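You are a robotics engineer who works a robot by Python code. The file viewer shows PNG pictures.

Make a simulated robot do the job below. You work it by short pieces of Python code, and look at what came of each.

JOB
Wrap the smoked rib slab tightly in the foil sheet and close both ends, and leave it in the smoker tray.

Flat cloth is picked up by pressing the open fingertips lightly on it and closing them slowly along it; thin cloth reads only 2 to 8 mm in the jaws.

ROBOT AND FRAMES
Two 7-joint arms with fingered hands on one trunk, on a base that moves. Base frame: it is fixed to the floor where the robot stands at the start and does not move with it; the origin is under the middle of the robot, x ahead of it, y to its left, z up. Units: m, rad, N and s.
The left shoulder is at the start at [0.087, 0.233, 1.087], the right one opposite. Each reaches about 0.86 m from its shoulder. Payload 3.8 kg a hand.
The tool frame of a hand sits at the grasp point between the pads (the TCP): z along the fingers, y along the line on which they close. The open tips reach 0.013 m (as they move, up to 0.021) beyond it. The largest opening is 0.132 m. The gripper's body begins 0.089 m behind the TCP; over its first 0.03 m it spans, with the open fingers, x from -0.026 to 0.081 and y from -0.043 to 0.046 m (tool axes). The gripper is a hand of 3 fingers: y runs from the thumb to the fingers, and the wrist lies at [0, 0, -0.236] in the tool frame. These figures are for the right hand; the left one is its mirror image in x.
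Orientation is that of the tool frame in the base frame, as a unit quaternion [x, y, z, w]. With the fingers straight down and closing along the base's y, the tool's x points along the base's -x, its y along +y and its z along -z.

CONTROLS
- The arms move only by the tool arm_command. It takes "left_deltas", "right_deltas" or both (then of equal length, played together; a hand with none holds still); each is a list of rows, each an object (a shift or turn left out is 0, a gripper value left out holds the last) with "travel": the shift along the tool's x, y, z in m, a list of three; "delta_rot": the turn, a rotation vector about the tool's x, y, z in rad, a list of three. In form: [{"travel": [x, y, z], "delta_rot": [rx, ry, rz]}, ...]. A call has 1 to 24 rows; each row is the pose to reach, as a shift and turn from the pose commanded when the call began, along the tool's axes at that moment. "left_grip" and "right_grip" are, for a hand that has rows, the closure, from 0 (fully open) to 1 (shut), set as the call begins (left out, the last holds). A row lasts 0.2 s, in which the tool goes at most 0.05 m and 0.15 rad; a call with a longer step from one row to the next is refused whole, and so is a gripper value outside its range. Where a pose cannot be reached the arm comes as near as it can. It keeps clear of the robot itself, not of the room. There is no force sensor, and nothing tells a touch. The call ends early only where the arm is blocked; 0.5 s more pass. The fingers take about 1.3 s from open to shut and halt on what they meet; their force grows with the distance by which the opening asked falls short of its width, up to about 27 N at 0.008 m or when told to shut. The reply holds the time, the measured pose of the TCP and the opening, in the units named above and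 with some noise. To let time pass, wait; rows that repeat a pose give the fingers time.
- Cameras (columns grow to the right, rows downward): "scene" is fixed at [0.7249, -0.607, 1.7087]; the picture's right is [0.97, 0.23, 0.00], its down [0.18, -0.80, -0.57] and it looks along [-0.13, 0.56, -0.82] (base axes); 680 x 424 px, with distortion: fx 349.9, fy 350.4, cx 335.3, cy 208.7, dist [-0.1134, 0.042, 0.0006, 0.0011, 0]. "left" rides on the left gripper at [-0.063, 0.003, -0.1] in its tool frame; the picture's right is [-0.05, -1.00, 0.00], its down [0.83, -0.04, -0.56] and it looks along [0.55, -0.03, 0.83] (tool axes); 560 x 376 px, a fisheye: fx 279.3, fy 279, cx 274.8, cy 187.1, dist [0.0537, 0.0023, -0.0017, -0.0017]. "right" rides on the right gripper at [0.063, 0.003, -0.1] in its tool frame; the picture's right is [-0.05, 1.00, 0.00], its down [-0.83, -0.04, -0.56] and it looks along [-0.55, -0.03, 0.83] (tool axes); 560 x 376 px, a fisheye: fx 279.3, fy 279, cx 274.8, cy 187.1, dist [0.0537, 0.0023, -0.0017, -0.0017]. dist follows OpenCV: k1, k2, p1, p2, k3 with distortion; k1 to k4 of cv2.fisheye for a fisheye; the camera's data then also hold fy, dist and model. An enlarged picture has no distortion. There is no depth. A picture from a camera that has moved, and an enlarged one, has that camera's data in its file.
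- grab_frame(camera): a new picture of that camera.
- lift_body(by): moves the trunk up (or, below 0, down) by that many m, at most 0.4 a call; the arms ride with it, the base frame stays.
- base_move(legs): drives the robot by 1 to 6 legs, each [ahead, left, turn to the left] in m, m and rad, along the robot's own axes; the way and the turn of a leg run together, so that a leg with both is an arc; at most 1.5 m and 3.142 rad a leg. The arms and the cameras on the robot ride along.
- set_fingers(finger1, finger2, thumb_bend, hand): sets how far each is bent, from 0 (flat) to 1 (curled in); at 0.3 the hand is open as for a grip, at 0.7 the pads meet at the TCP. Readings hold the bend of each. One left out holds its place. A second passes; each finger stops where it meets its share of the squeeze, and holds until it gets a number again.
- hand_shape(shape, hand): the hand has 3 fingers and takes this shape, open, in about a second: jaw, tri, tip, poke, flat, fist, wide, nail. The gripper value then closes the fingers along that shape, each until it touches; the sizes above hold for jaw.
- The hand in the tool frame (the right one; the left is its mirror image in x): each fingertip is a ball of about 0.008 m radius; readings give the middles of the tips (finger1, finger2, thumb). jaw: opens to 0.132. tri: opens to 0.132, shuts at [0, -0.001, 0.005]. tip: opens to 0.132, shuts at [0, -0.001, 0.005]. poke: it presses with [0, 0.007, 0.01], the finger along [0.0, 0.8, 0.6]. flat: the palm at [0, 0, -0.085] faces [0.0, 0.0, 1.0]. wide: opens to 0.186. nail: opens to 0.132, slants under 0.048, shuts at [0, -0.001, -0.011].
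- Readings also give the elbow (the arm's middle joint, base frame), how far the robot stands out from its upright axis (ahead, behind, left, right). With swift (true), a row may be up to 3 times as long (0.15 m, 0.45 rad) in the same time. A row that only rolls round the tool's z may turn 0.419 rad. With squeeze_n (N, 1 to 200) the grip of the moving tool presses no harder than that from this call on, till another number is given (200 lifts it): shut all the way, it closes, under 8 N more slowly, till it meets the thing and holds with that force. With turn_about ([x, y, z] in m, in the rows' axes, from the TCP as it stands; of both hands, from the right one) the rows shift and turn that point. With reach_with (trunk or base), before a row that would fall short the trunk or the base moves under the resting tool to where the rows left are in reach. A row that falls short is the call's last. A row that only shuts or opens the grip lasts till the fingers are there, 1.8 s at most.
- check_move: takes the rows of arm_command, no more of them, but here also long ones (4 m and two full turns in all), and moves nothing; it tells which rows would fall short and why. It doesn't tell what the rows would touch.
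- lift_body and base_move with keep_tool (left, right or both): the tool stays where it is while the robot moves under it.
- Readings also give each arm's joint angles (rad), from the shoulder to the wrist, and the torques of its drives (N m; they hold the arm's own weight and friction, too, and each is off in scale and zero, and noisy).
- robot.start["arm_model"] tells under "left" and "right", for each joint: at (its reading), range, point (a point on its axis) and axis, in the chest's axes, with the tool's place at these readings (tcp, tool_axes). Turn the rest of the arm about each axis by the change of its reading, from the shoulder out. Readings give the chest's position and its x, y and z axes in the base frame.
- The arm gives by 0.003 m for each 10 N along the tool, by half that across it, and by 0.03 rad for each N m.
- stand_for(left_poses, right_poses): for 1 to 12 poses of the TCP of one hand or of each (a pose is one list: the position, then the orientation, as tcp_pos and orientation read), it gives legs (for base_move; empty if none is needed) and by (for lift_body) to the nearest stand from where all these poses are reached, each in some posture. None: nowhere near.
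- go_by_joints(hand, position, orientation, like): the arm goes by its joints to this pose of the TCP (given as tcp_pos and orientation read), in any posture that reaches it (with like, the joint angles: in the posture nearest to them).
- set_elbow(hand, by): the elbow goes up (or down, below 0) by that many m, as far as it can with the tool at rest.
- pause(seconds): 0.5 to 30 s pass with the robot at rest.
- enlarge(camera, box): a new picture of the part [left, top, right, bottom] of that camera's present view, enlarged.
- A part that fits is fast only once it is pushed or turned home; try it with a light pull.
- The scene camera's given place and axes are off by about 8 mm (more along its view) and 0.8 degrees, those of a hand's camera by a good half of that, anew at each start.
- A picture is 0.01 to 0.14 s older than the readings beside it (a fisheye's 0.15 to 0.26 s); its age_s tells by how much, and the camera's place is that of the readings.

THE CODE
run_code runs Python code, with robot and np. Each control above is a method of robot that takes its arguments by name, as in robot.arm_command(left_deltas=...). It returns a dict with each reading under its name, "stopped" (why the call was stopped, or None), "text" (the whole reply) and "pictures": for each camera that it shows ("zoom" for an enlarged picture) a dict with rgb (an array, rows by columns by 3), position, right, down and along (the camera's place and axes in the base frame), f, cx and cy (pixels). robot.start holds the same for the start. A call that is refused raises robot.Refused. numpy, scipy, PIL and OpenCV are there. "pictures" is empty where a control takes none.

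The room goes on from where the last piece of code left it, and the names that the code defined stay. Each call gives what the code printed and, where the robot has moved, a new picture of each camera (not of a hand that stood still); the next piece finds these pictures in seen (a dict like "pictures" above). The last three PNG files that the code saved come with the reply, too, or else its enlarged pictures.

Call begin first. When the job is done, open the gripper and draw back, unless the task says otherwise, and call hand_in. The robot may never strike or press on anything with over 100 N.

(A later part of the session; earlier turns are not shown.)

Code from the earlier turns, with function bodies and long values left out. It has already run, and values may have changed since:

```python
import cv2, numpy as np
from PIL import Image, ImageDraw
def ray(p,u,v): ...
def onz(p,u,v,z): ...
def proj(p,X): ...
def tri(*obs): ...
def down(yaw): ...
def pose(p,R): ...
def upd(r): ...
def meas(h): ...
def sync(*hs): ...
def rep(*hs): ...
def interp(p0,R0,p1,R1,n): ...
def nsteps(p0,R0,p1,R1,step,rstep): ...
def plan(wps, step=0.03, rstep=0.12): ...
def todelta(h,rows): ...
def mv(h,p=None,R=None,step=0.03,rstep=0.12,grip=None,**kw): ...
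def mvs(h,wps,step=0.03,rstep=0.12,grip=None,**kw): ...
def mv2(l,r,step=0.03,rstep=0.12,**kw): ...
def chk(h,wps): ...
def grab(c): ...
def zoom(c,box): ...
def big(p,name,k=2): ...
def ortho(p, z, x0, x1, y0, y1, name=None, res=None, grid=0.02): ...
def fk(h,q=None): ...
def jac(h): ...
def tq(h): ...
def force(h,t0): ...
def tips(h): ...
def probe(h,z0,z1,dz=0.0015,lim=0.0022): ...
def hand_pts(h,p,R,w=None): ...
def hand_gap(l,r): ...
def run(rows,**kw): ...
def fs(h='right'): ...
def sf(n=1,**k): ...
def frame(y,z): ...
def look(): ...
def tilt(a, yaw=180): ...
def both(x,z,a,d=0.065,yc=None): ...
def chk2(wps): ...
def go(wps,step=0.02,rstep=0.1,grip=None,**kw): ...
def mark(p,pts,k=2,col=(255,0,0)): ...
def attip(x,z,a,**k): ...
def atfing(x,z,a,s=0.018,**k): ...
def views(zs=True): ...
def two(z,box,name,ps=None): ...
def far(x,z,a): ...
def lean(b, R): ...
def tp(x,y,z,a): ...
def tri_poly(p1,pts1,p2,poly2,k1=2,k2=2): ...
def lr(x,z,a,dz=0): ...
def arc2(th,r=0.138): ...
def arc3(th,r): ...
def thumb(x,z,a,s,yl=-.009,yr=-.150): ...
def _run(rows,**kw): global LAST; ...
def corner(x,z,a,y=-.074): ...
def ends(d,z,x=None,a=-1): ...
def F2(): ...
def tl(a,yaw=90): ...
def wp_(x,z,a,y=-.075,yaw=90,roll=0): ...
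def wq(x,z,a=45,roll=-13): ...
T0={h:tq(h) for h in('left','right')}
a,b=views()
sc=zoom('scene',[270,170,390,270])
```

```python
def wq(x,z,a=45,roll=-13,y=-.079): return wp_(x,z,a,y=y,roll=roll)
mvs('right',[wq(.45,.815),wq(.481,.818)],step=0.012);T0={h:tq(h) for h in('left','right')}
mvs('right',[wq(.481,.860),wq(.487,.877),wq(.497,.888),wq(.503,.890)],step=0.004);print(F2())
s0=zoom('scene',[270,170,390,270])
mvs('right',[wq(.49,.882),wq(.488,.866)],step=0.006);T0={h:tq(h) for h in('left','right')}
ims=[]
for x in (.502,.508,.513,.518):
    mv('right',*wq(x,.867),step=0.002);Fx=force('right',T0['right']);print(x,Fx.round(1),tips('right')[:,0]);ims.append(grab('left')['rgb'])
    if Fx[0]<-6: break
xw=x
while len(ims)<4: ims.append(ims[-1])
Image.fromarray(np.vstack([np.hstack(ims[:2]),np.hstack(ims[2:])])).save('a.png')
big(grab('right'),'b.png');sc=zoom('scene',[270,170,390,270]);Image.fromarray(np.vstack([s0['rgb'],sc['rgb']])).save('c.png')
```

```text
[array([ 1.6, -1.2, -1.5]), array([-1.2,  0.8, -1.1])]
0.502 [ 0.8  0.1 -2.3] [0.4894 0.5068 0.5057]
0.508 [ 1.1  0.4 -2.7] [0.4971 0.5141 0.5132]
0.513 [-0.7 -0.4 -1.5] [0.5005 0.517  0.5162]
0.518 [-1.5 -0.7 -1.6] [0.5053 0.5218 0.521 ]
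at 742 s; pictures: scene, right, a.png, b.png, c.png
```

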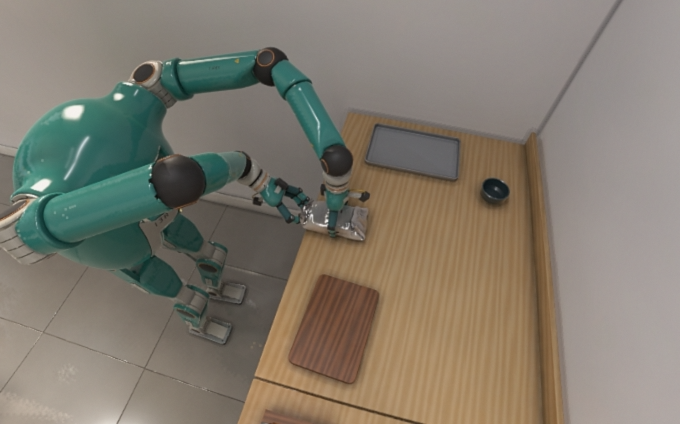

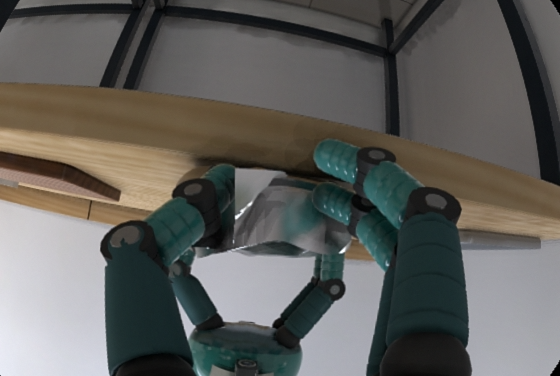

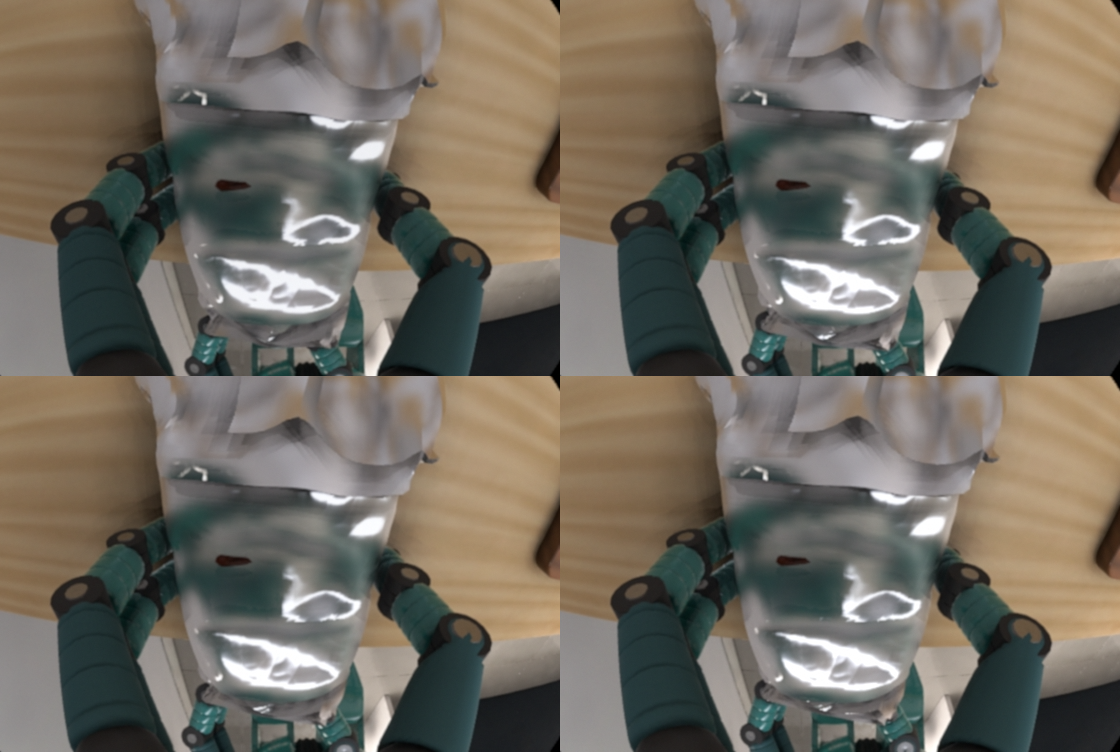

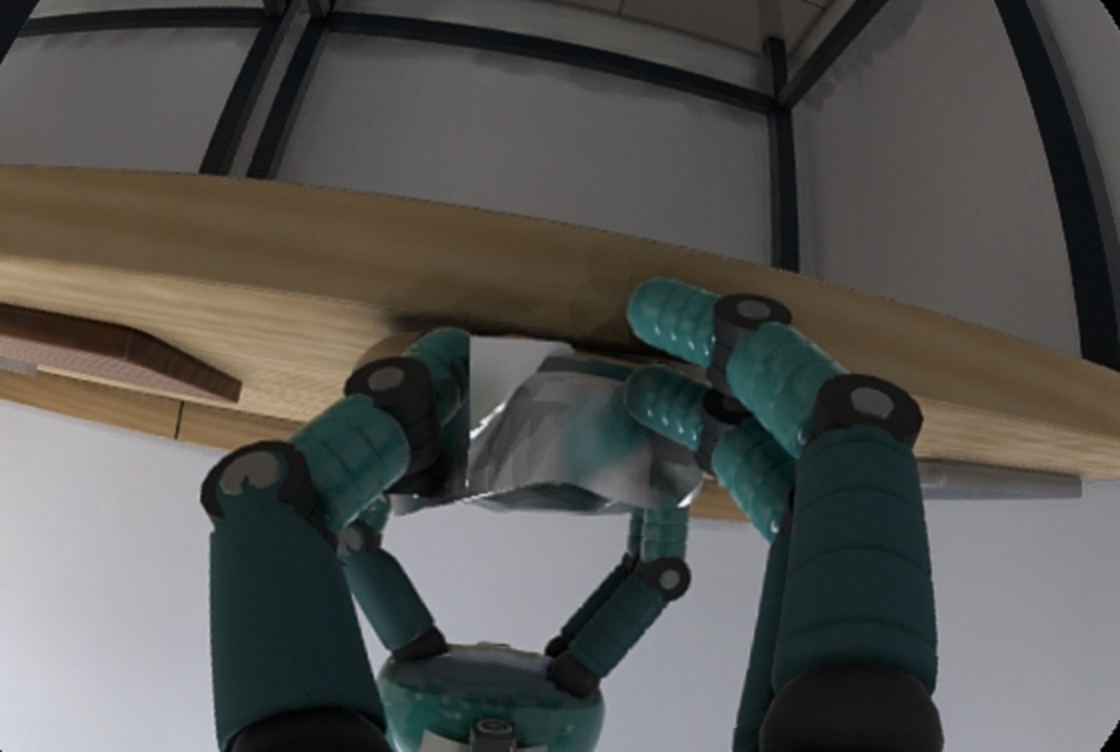

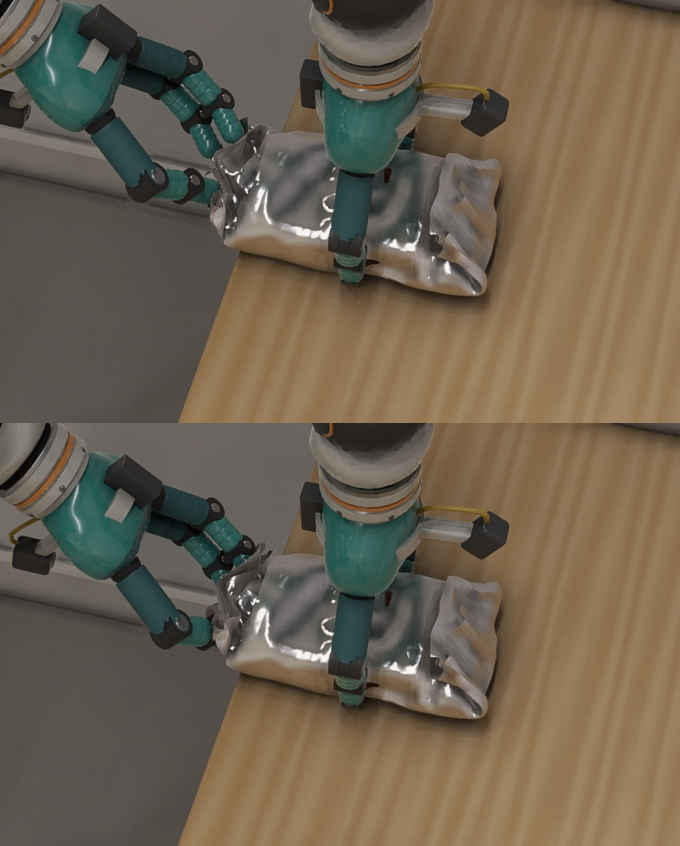

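```python
ims=[]
for x in (.522,.526):
    mv('right',*wq(x,.868),step=0.002);Fx=force('right',T0['right']);print(x,Fx.round(1),tips('right')[:,0]);ims.append(grab('left')['rgb'])
    if Fx[0]<-6: break
xw=x
mv('right',*wq(xw-.002,.888),step=0.003);print(F2(),tips('right'));ims.append(grab('left')['rgb']);ims.append(grab('right')['rgb'])
while len(ims)<4: ims.append(ims[-1])
Image.fromarray(np.vstack([np.hstack(ims[:2]),np.hstack(ims[2:])])).save('a.png')
sc=zoom('scene',[270,170,390,270]);big(sc,'c.png',1)
```

```text
err right [-0.0036  0.0019  0.0002] 0.004
0.522 [-2.9 -1.1 -4.1] [0.506  0.5232 0.5219]
0.526 [-2.6  2.2 -6.5] [0.5113 0.5284 0.5273]
[array([ 2.4, -0.4,  2.9]), array([ 0.6,  0.7, -5.3])] [[ 0.5106 -0.0597  0.8765]
 [ 0.5275 -0.0538  0.8936]
 [ 0.5263 -0.1054  0.8922]]
at 745 s; pictures: scene, right, a.png, c.png
```

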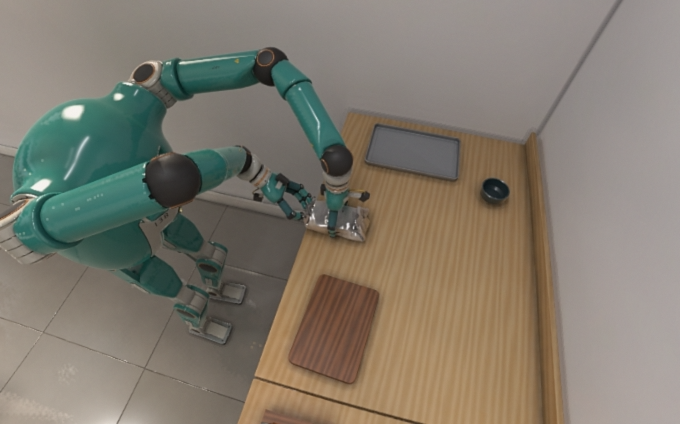

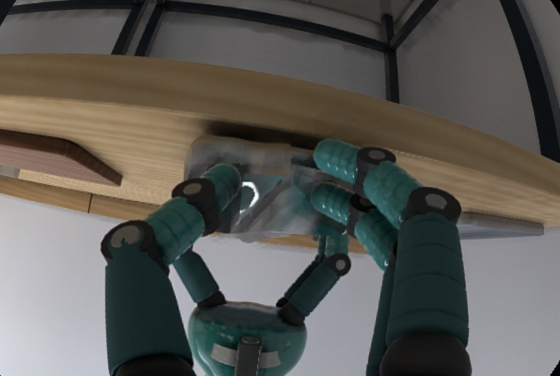

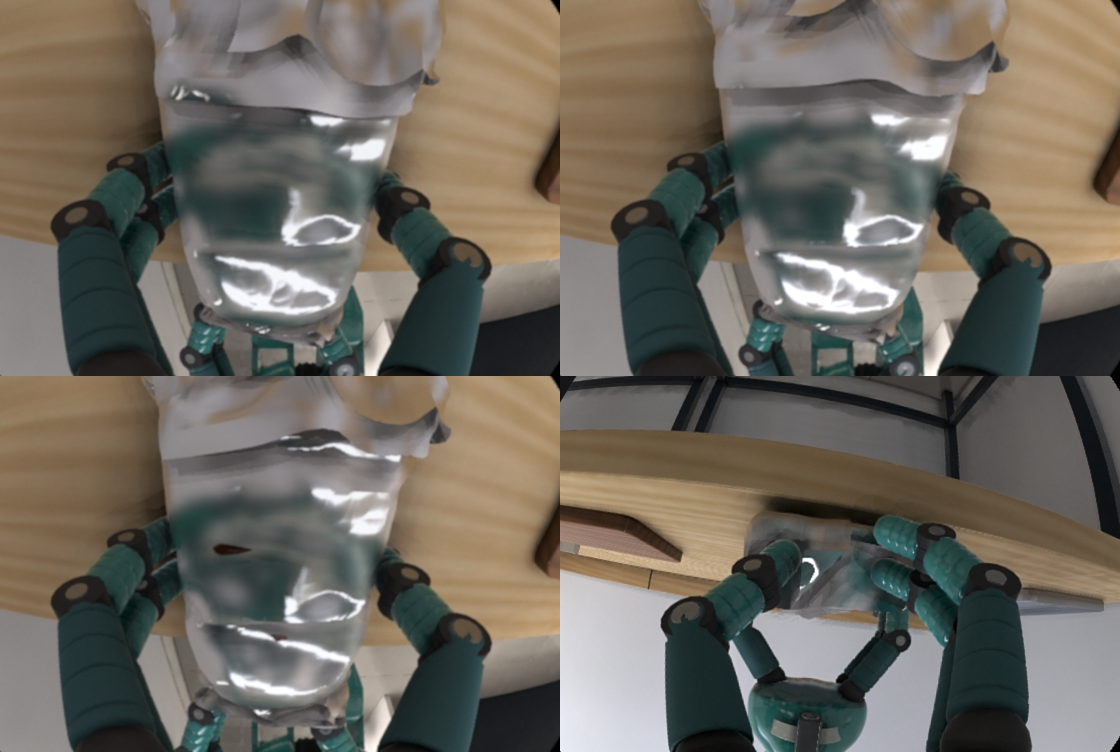

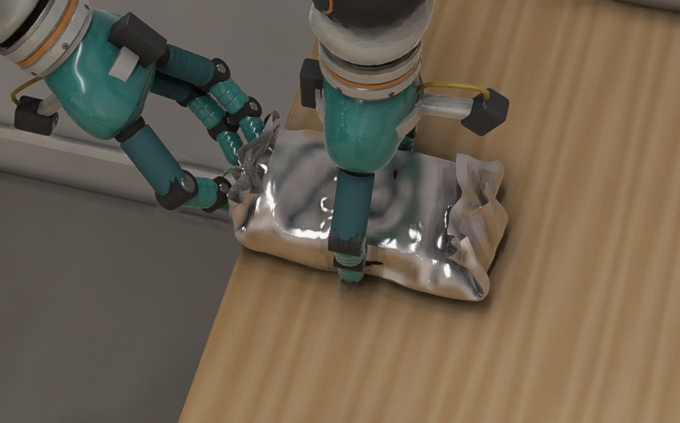

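```python
mvs('right',[wq(.522,.898),wq(.530,.906,roll=-5),wq(.541,.909,roll=6),wq(.549,.908,roll=13)],step=0.003,rstep=0.06);T0={h:tq(h) for h in('left','right')}
for z in (.905,.903):
    mv('right',*wq(.549,z,roll=13));print(z,F2(),tips('right')[:,2])
s0=zoom('scene',[270,170,390,270])
mvs('right',[wq(.545,.935,roll=5),wq(.47,.93,roll=0)],step=0.012)
mv('right',grip=0.3);mv('right')
a,b=views();sc=zoom('scene',[270,170,390,270]);Image.fromarray(np.vstack([s0['rgb'],sc['rgb']])).save('c.png')
```

```text
0.905 [array([-1.7,  0.9, -0.2]), array([-1.4, -1.8,  2.4])] [0.9031 0.9197 0.9043]
0.903 [array([-1.1,  0.7, -1.3]), array([-0.6, -1.1,  2.2])] [0.9003 0.9169 0.9015]
at 754 s; pictures: scene, right, a.png, b.png, c.png
```

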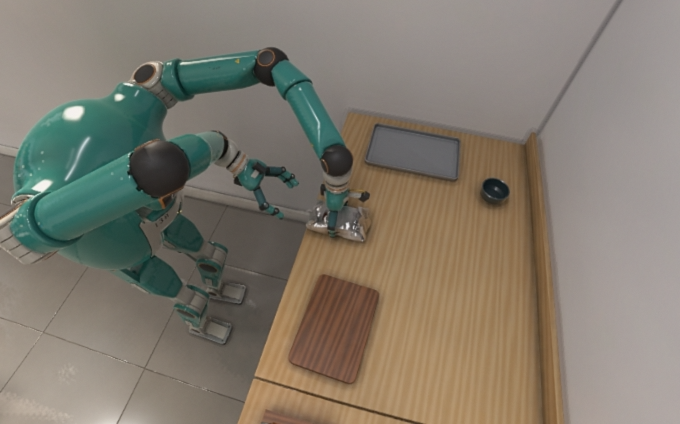

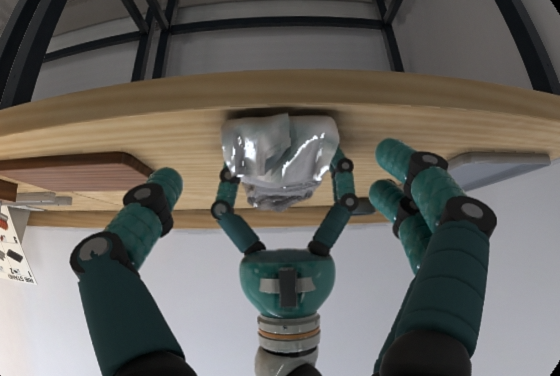

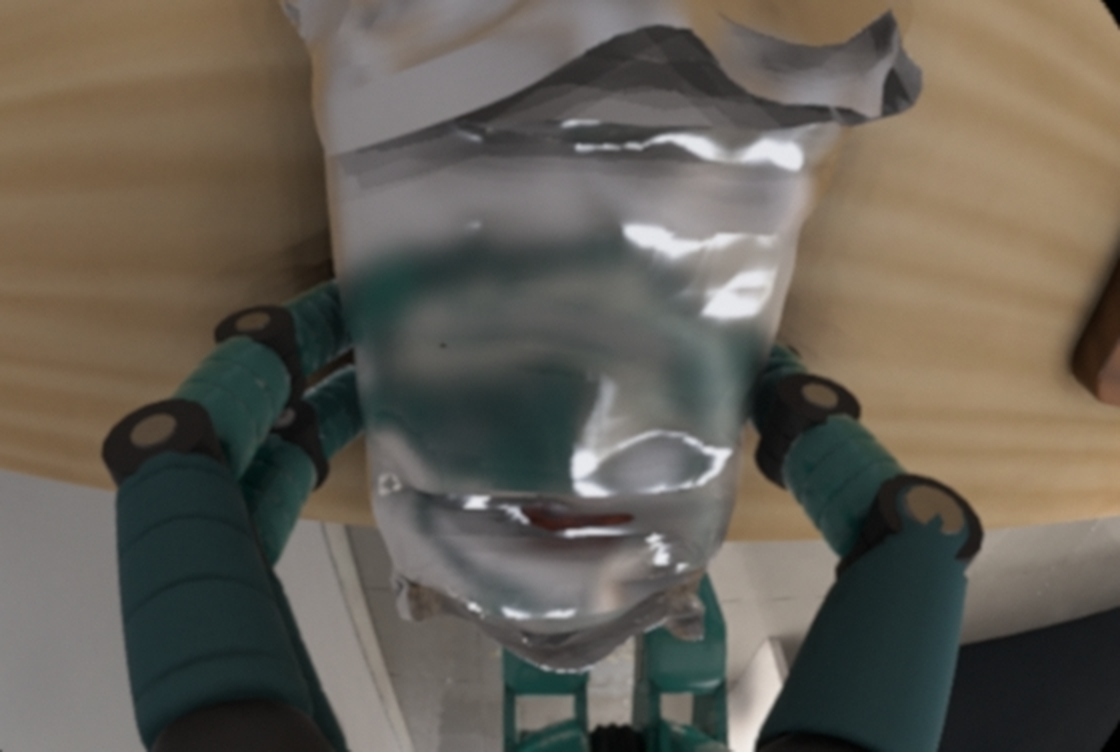

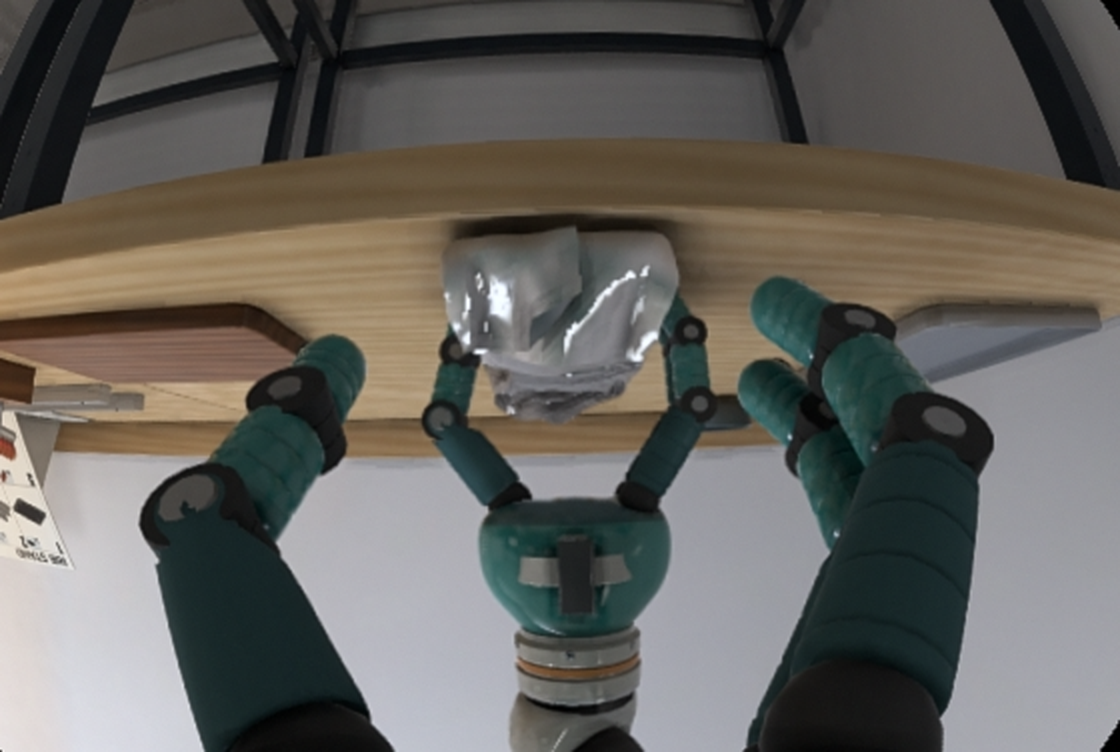

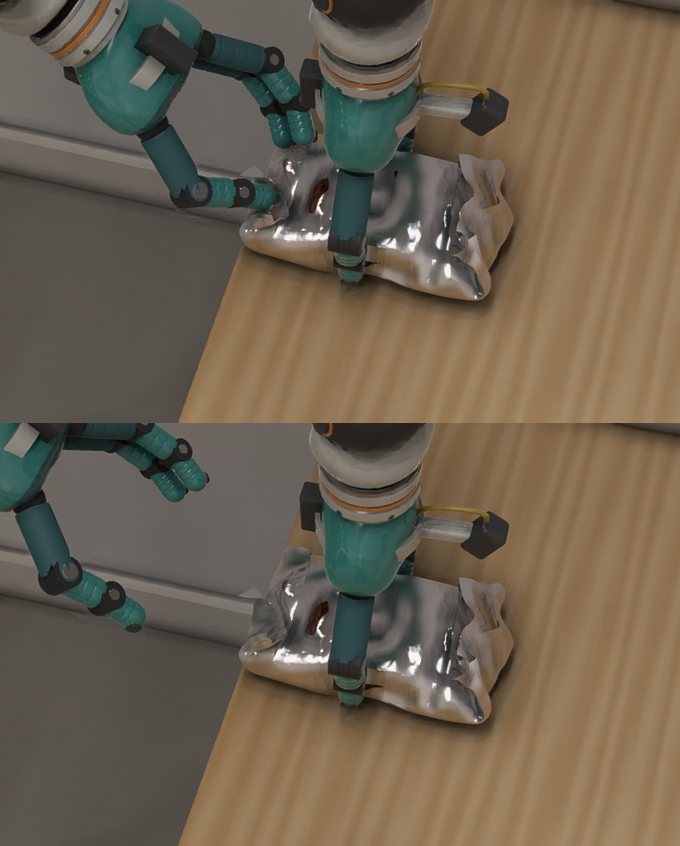

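```python
import inspect
rep('left','right')
L_,R_=views()
z=zoom('scene',[270,170,390,270])
```

```text
left p [ 0.609 -0.078  0.879] y [-0.004  1.    -0.   ] z [ 0.002  0.    -1.   ] w 0.0802 elb [0.3979 0.1121 1.206 ] q [ 1.997  0.731 -1.805  1.239 -1.21   1.22  -0.744]
right p [ 0.4663 -0.0814  0.9326] y [-0.003  1.    -0.003] z [ 0.711 -0.    -0.704] w 0.0886 elb [ 0.3615 -0.3122  1.2808] q [ 2.377  0.236 -1.845  1.899  1.131 -1.328  0.742]
t 754.1 stop None base [0.0229, -0.1921, 0.003] out [0.674, 0.28, 0.382, 0.309] trunk [-0.438, 0.043]
at 754 s; pictures: a.png, b.png
```

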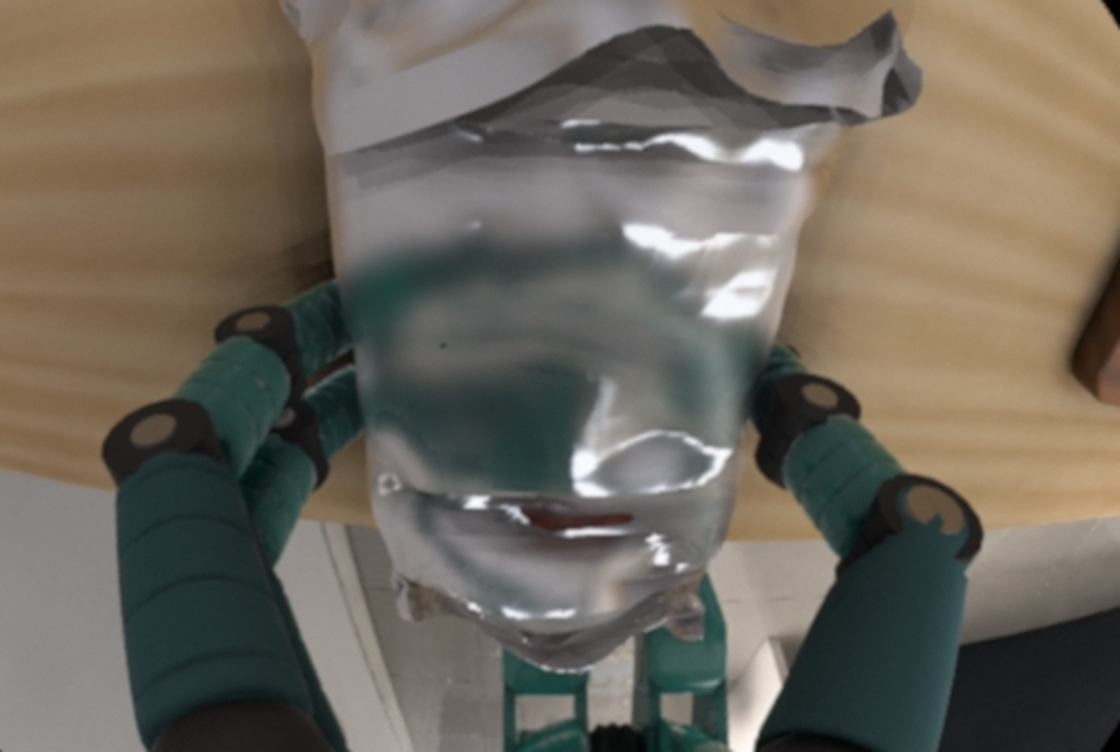

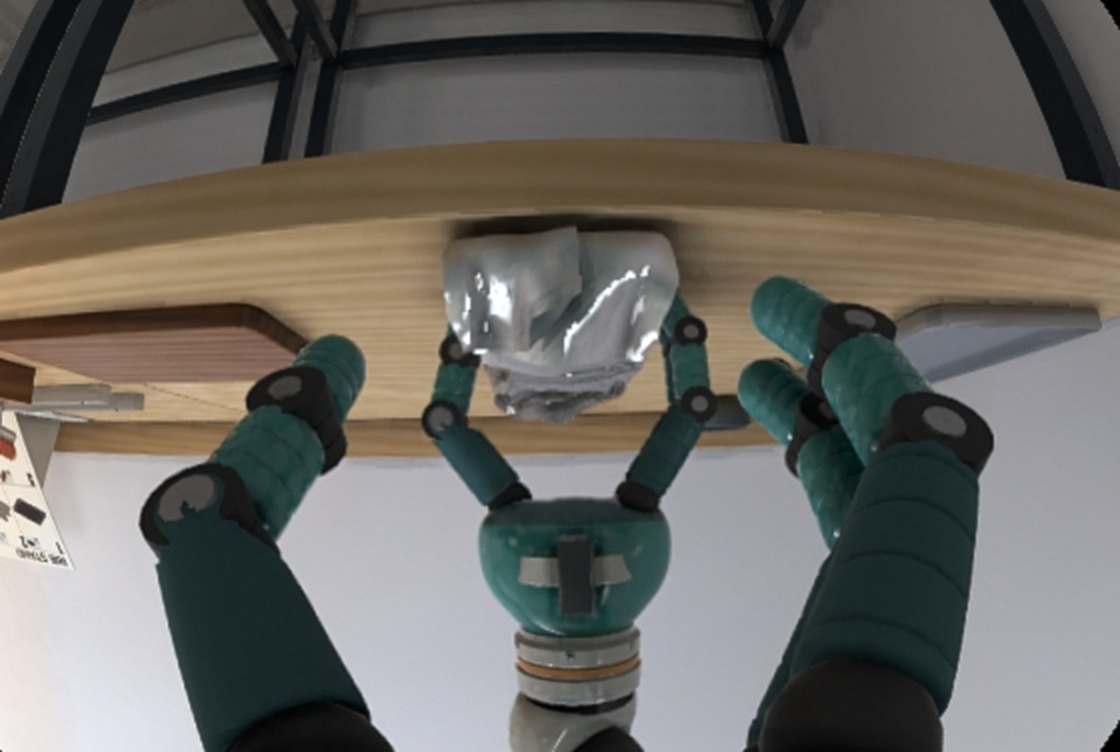

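```python
z=zoom('scene',[270,170,390,270]); big(z,'s.png',1)
z2=zoom('right',[200,90,360,230]); big(z2,'r.png',1)
```

```text
at 754 s; pictures: s.png, r.png
```

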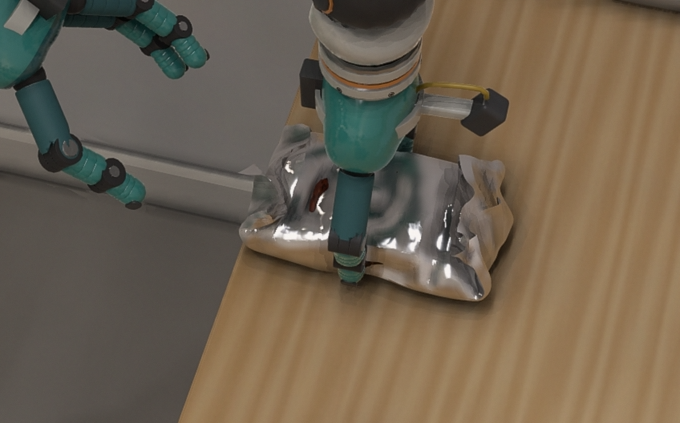

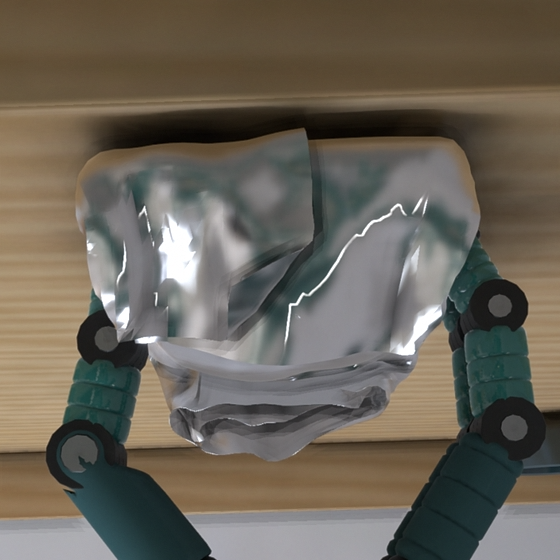

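```python
mv('right',*wq(.485,.90,roll=0),grip=0.92,squeeze_n=10)
robot.pause(seconds=0.5)
rep('right');print(tips('right'))
p,R=meas('right');T=R.inv().apply(tips('right')-p);print(T.round(4))
for r in (-30,-25,-20,-13,0,10,25):
    p,R=wq(.516,.885,roll=r);print(r,(p+R.apply(T)).round(4).tolist())
L_,R_=views()
```

```text
right p [ 0.4818 -0.08    0.9032] y [-0.004  1.    -0.002] z [ 0.711  0.002 -0.704] w 0.0554 elb [ 0.369  -0.3037  1.2598] q [ 2.311  0.202 -1.894  1.834  1.066 -1.3    0.742]
t 755.0 stop None base [0.0229, -0.1921, 0.003] out [0.674, 0.28, 0.382, 0.311] trunk [-0.438, 0.043]
[[ 0.4766 -0.048   0.8914]
 [ 0.4944 -0.0473  0.9077]
 [ 0.4856 -0.1204  0.8999]]
[[ 0.0119  0.032   0.0047]
 [-0.0122  0.0326  0.0058]
 [-0.0002 -0.0404  0.005 ]]
-30 [[0.4972, -0.0572, 0.8666], [0.5125, -0.0447, 0.8804], [0.5304, -0.1139, 0.8994]]
-25 [[0.4986, -0.055, 0.868], [0.5146, -0.0443, 0.8825], [0.5282, -0.1155, 0.8972]]
-20 [[0.5001, -0.053, 0.8696], [0.5168, -0.0442, 0.8847], [0.5259, -0.1169, 0.8949]]
-13 [[0.5025, -0.0505, 0.8719], [0.5198, -0.0445, 0.8877], [0.5226, -0.1183, 0.8916]]
0 [[0.5074, -0.047, 0.8768], [0.5252, -0.0464, 0.8931], [0.5161, -0.1194, 0.8851]]
10 [[0.5114, -0.0454, 0.8809], [0.5291, -0.049, 0.8969], [0.5112, -0.1188, 0.8802]]
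25 [[0.5177, -0.045, 0.8871], [0.5341, -0.0546, 0.902], [0.5041, -0.1157, 0.8731]]
at 756 s; pictures: scene, right, a.png, b.png
```

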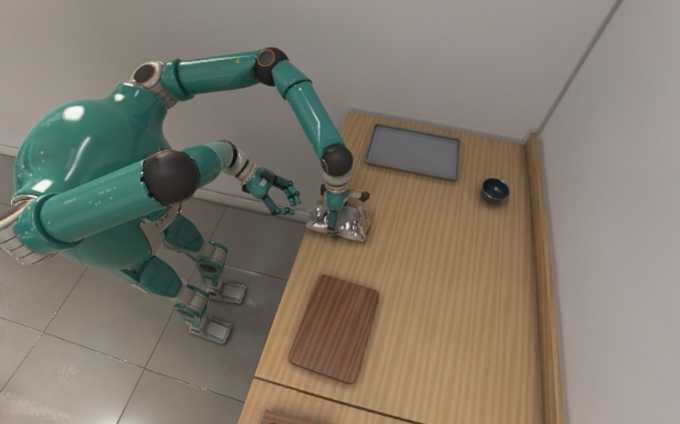

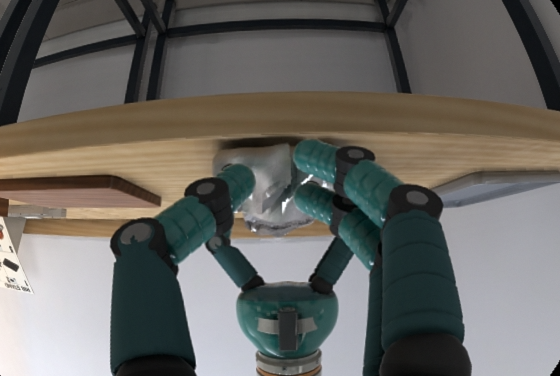

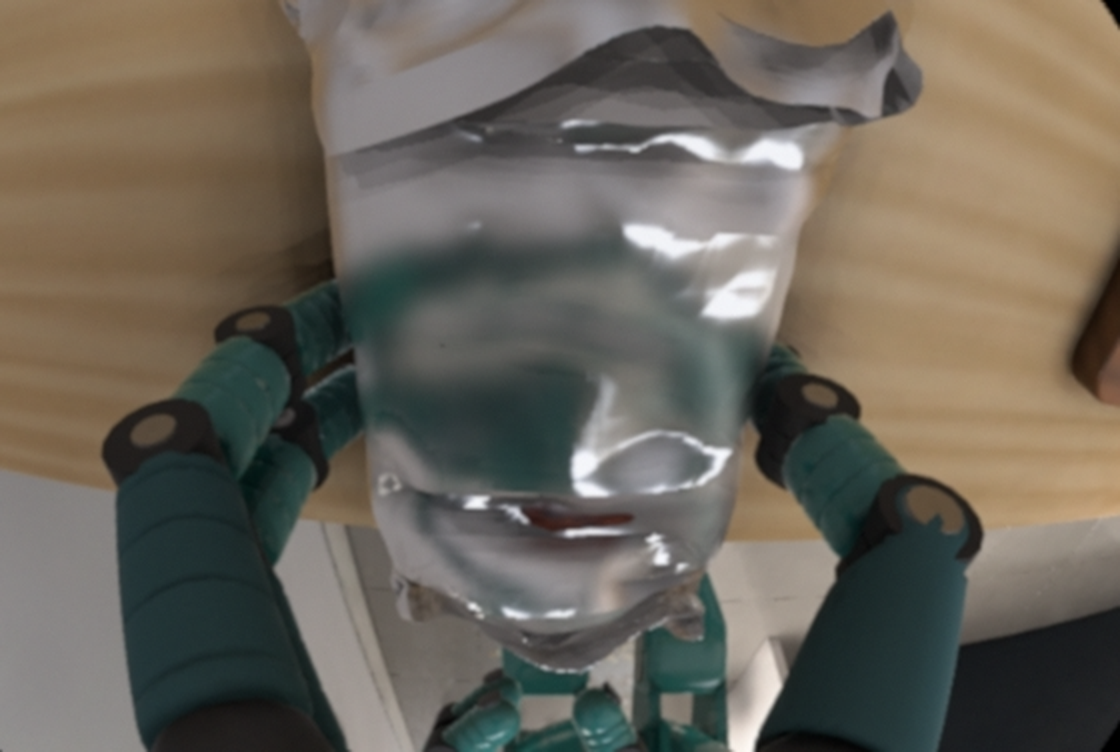

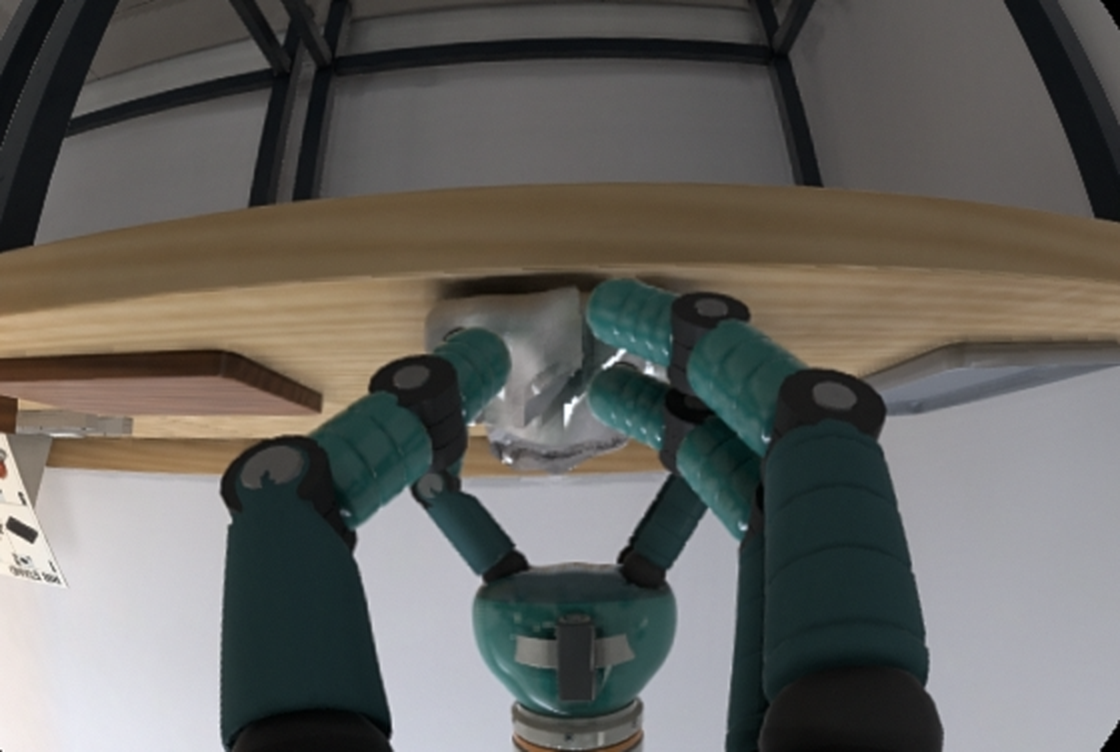

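```python
upd(robot.pause(seconds=1.0))
rep('right');print(tips('right'))
p,R=meas('right');T=R.inv().apply(tips('right')-p);print(T.round(4))
for r in (-30,-25,-20,-13,0,10,25):
    p,R=wq(.516,.885,roll=r);print(r,(p+R.apply(T)).round(4).tolist())
z2=zoom('right',[180,90,380,270]); big(z2,'r.png',1)
```

```text
right p [ 0.4818 -0.08    0.9033] y [-0.003  1.    -0.003] z [ 0.711 -0.    -0.704] w 0.0106 elb [ 0.369  -0.3037  1.2598] q [ 2.311  0.202 -1.894  1.834  1.066 -1.299  0.742]
t 756.9 stop None base [0.0229, -0.1921, 0.003] out [0.674, 0.28, 0.382, 0.311] trunk [-0.438, 0.043]
[[ 0.4764 -0.0684  0.8911]
 [ 0.4938 -0.0667  0.9083]
 [ 0.4844 -0.0938  0.9004]]
[[ 0.0124  0.0117  0.0047]
 [-0.0121  0.0132  0.005 ]
 [ 0.0003 -0.0138  0.0039]]
-30 [[0.5041, -0.0751, 0.8735], [0.5187, -0.0615, 0.8877], [0.5199, -0.0911, 0.8905]]
-25 [[0.5043, -0.0736, 0.8738], [0.5198, -0.0619, 0.8888], [0.5192, -0.0916, 0.8897]]
-20 [[0.5047, -0.0722, 0.8741], [0.5208, -0.0625, 0.8898], [0.5184, -0.0921, 0.8889]]
-13 [[0.5054, -0.0704, 0.8748], [0.5222, -0.0634, 0.8912], [0.5172, -0.0925, 0.8878]]
0 [[0.507, -0.0673, 0.8764], [0.5246, -0.0658, 0.8936], [0.515, -0.0928, 0.8856]]
10 [[0.5086, -0.0653, 0.878], [0.526, -0.0681, 0.895], [0.5133, -0.0925, 0.8839]]
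25 [[0.5113, -0.0632, 0.8808], [0.5277, -0.0722, 0.8967], [0.5109, -0.0914, 0.8815]]
at 757 s; pictures: scene, right, r.png
```

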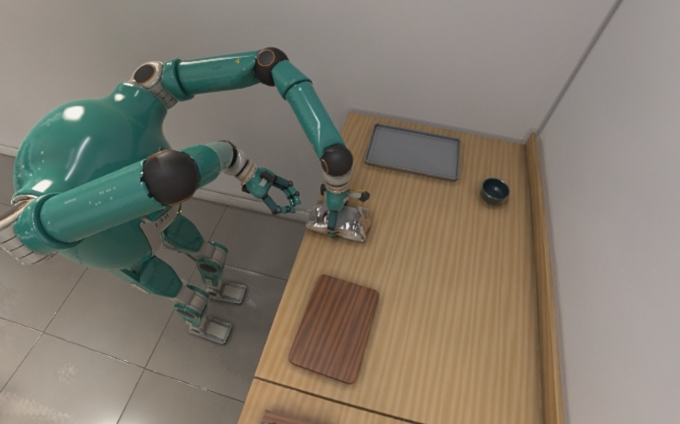

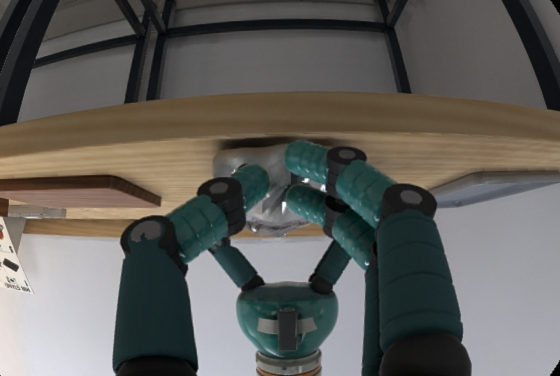

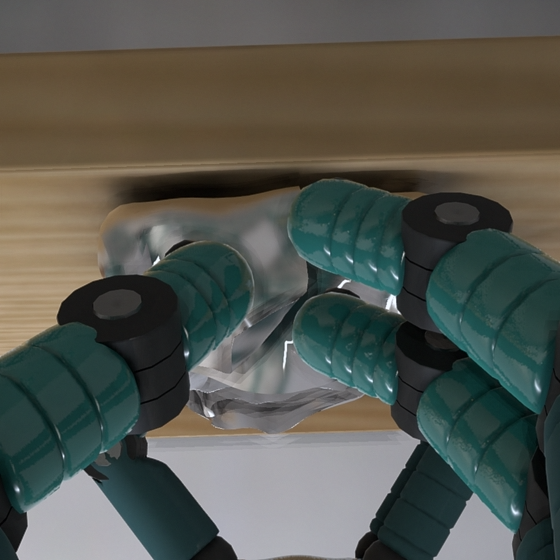

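```python
T0={h:tq(h) for h in('left','right')}
mvs('right',[wq(.50,.882,roll=-25),wq(.514,.882,roll=-25)],step=0.006)
print(F2())
mvs('right',[wq(.516,.895,roll=-22),wq(.519,.908,roll=-10),wq(.53,.914,roll=10)],step=0.004)
print(F2())
mvs('right',[wq(.543,.911,roll=20),wq(.55,.908,roll=25)],step=0.004)
print(F2());rep('right');print(tips('right'))
L_,R_=views();z=zoom('scene',[270,170,390,270]); big(z,'s.png',1)
```

```text
[array([ 0.3, -0.1,  0.1]), array([-0.6,  1. , -0.3])]
[array([0.2, 0.4, 1. ]), array([-0.7, -1.6,  0.2])]
[array([ 1.5, -0.4, -0.5]), array([ 0.1, -0.3, -2.1])]
right p [ 0.5456 -0.0788  0.9128] y [0.298 0.906 0.301] z [ 0.708  0.002 -0.706] w 0.0105 elb [ 0.3839 -0.3311  1.2365] q [ 2.211  0.267 -1.859  1.667  1.03  -1.246  0.965]
t 762.9 stop None base [0.0229, -0.1921, 0.003] out [0.674, 0.28, 0.381, 0.309] trunk [-0.438, 0.043]
[[ 0.5444 -0.0618  0.9053]
 [ 0.5608 -0.072   0.921 ]
 [ 0.5441 -0.0912  0.9057]]
at 763 s; pictures: scene, right, a.png, b.png, s.png
```

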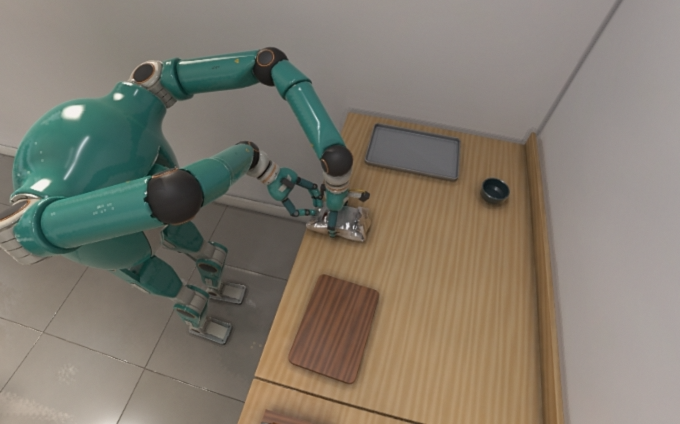

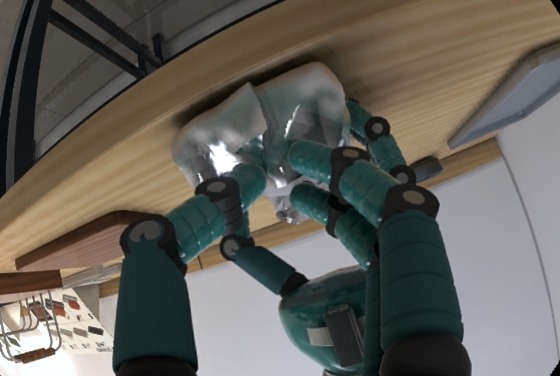

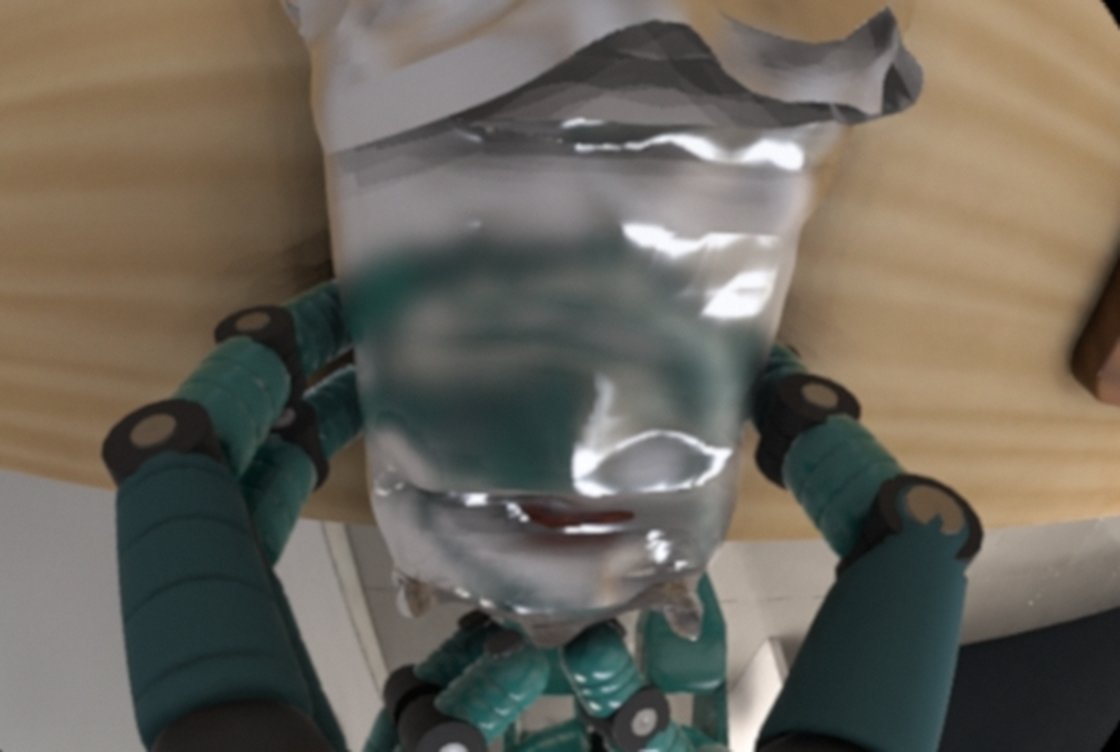

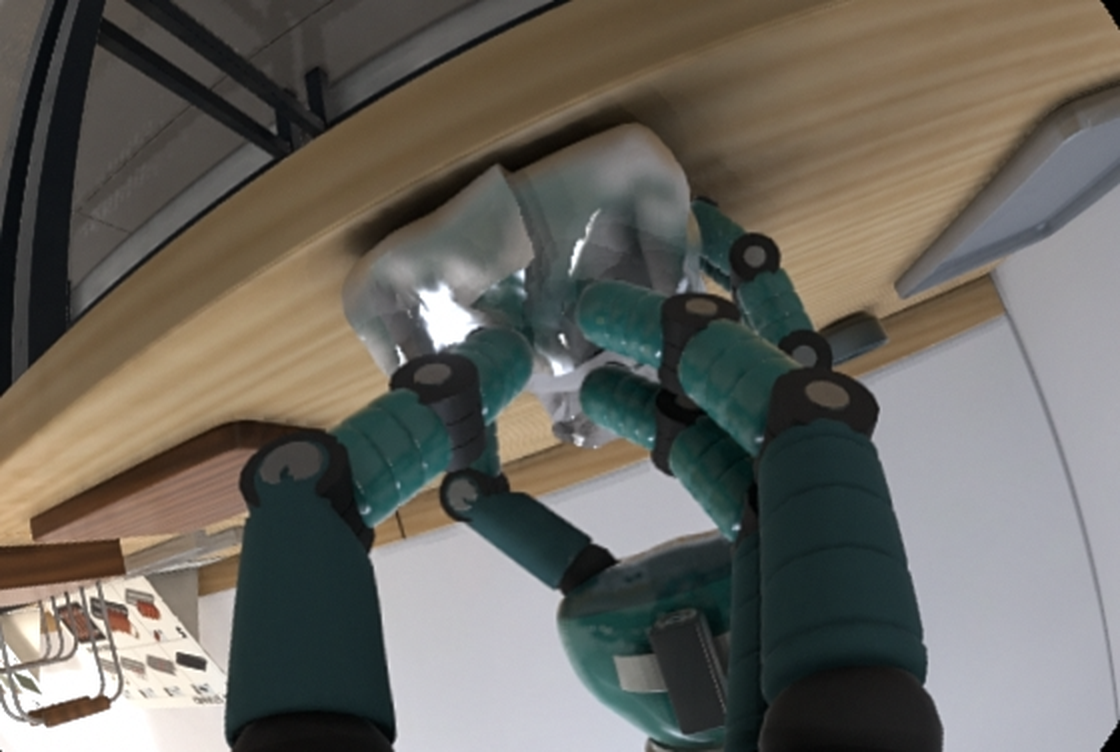

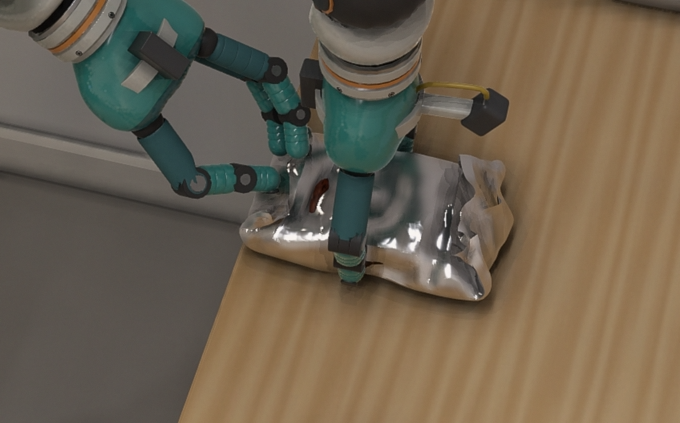

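```python
T0={h:tq(h) for h in('left','right')}
for z in (.905,.903,.901,.899):
    mv('right',*wq(.551,z,roll=25),step=0.003)
    F=force('right',T0['right']);print(z,F.round(1),tips('right')[:,2])
    if F[2]>4: break
mvs('right',[wq(.549,.92,roll=25),wq(.50,.94,roll=0),wq(.47,.93,roll=0)],step=0.012,grip=0.92)
mv('right',*wq(.47,.93,roll=0),grip=0.3)
upd(robot.pause(seconds=0.5))
L_,R_=views();z=zoom('scene',[270,170,390,270]); big(z,'s.png',1)
```

```text
0.905 [ 0.6 -1.2  1. ] [0.9015 0.9172 0.9019]
0.903 [ 0.5 -1.2  1.7] [0.901  0.9167 0.9017]
0.901 [ 1.  -1.4  1.4] [0.8979 0.9136 0.8977]
0.899 [ 0.5 -1.   2.9] [0.8962 0.9124 0.8964]
at 771 s; pictures: scene, right, a.png, b.png, s.png
```

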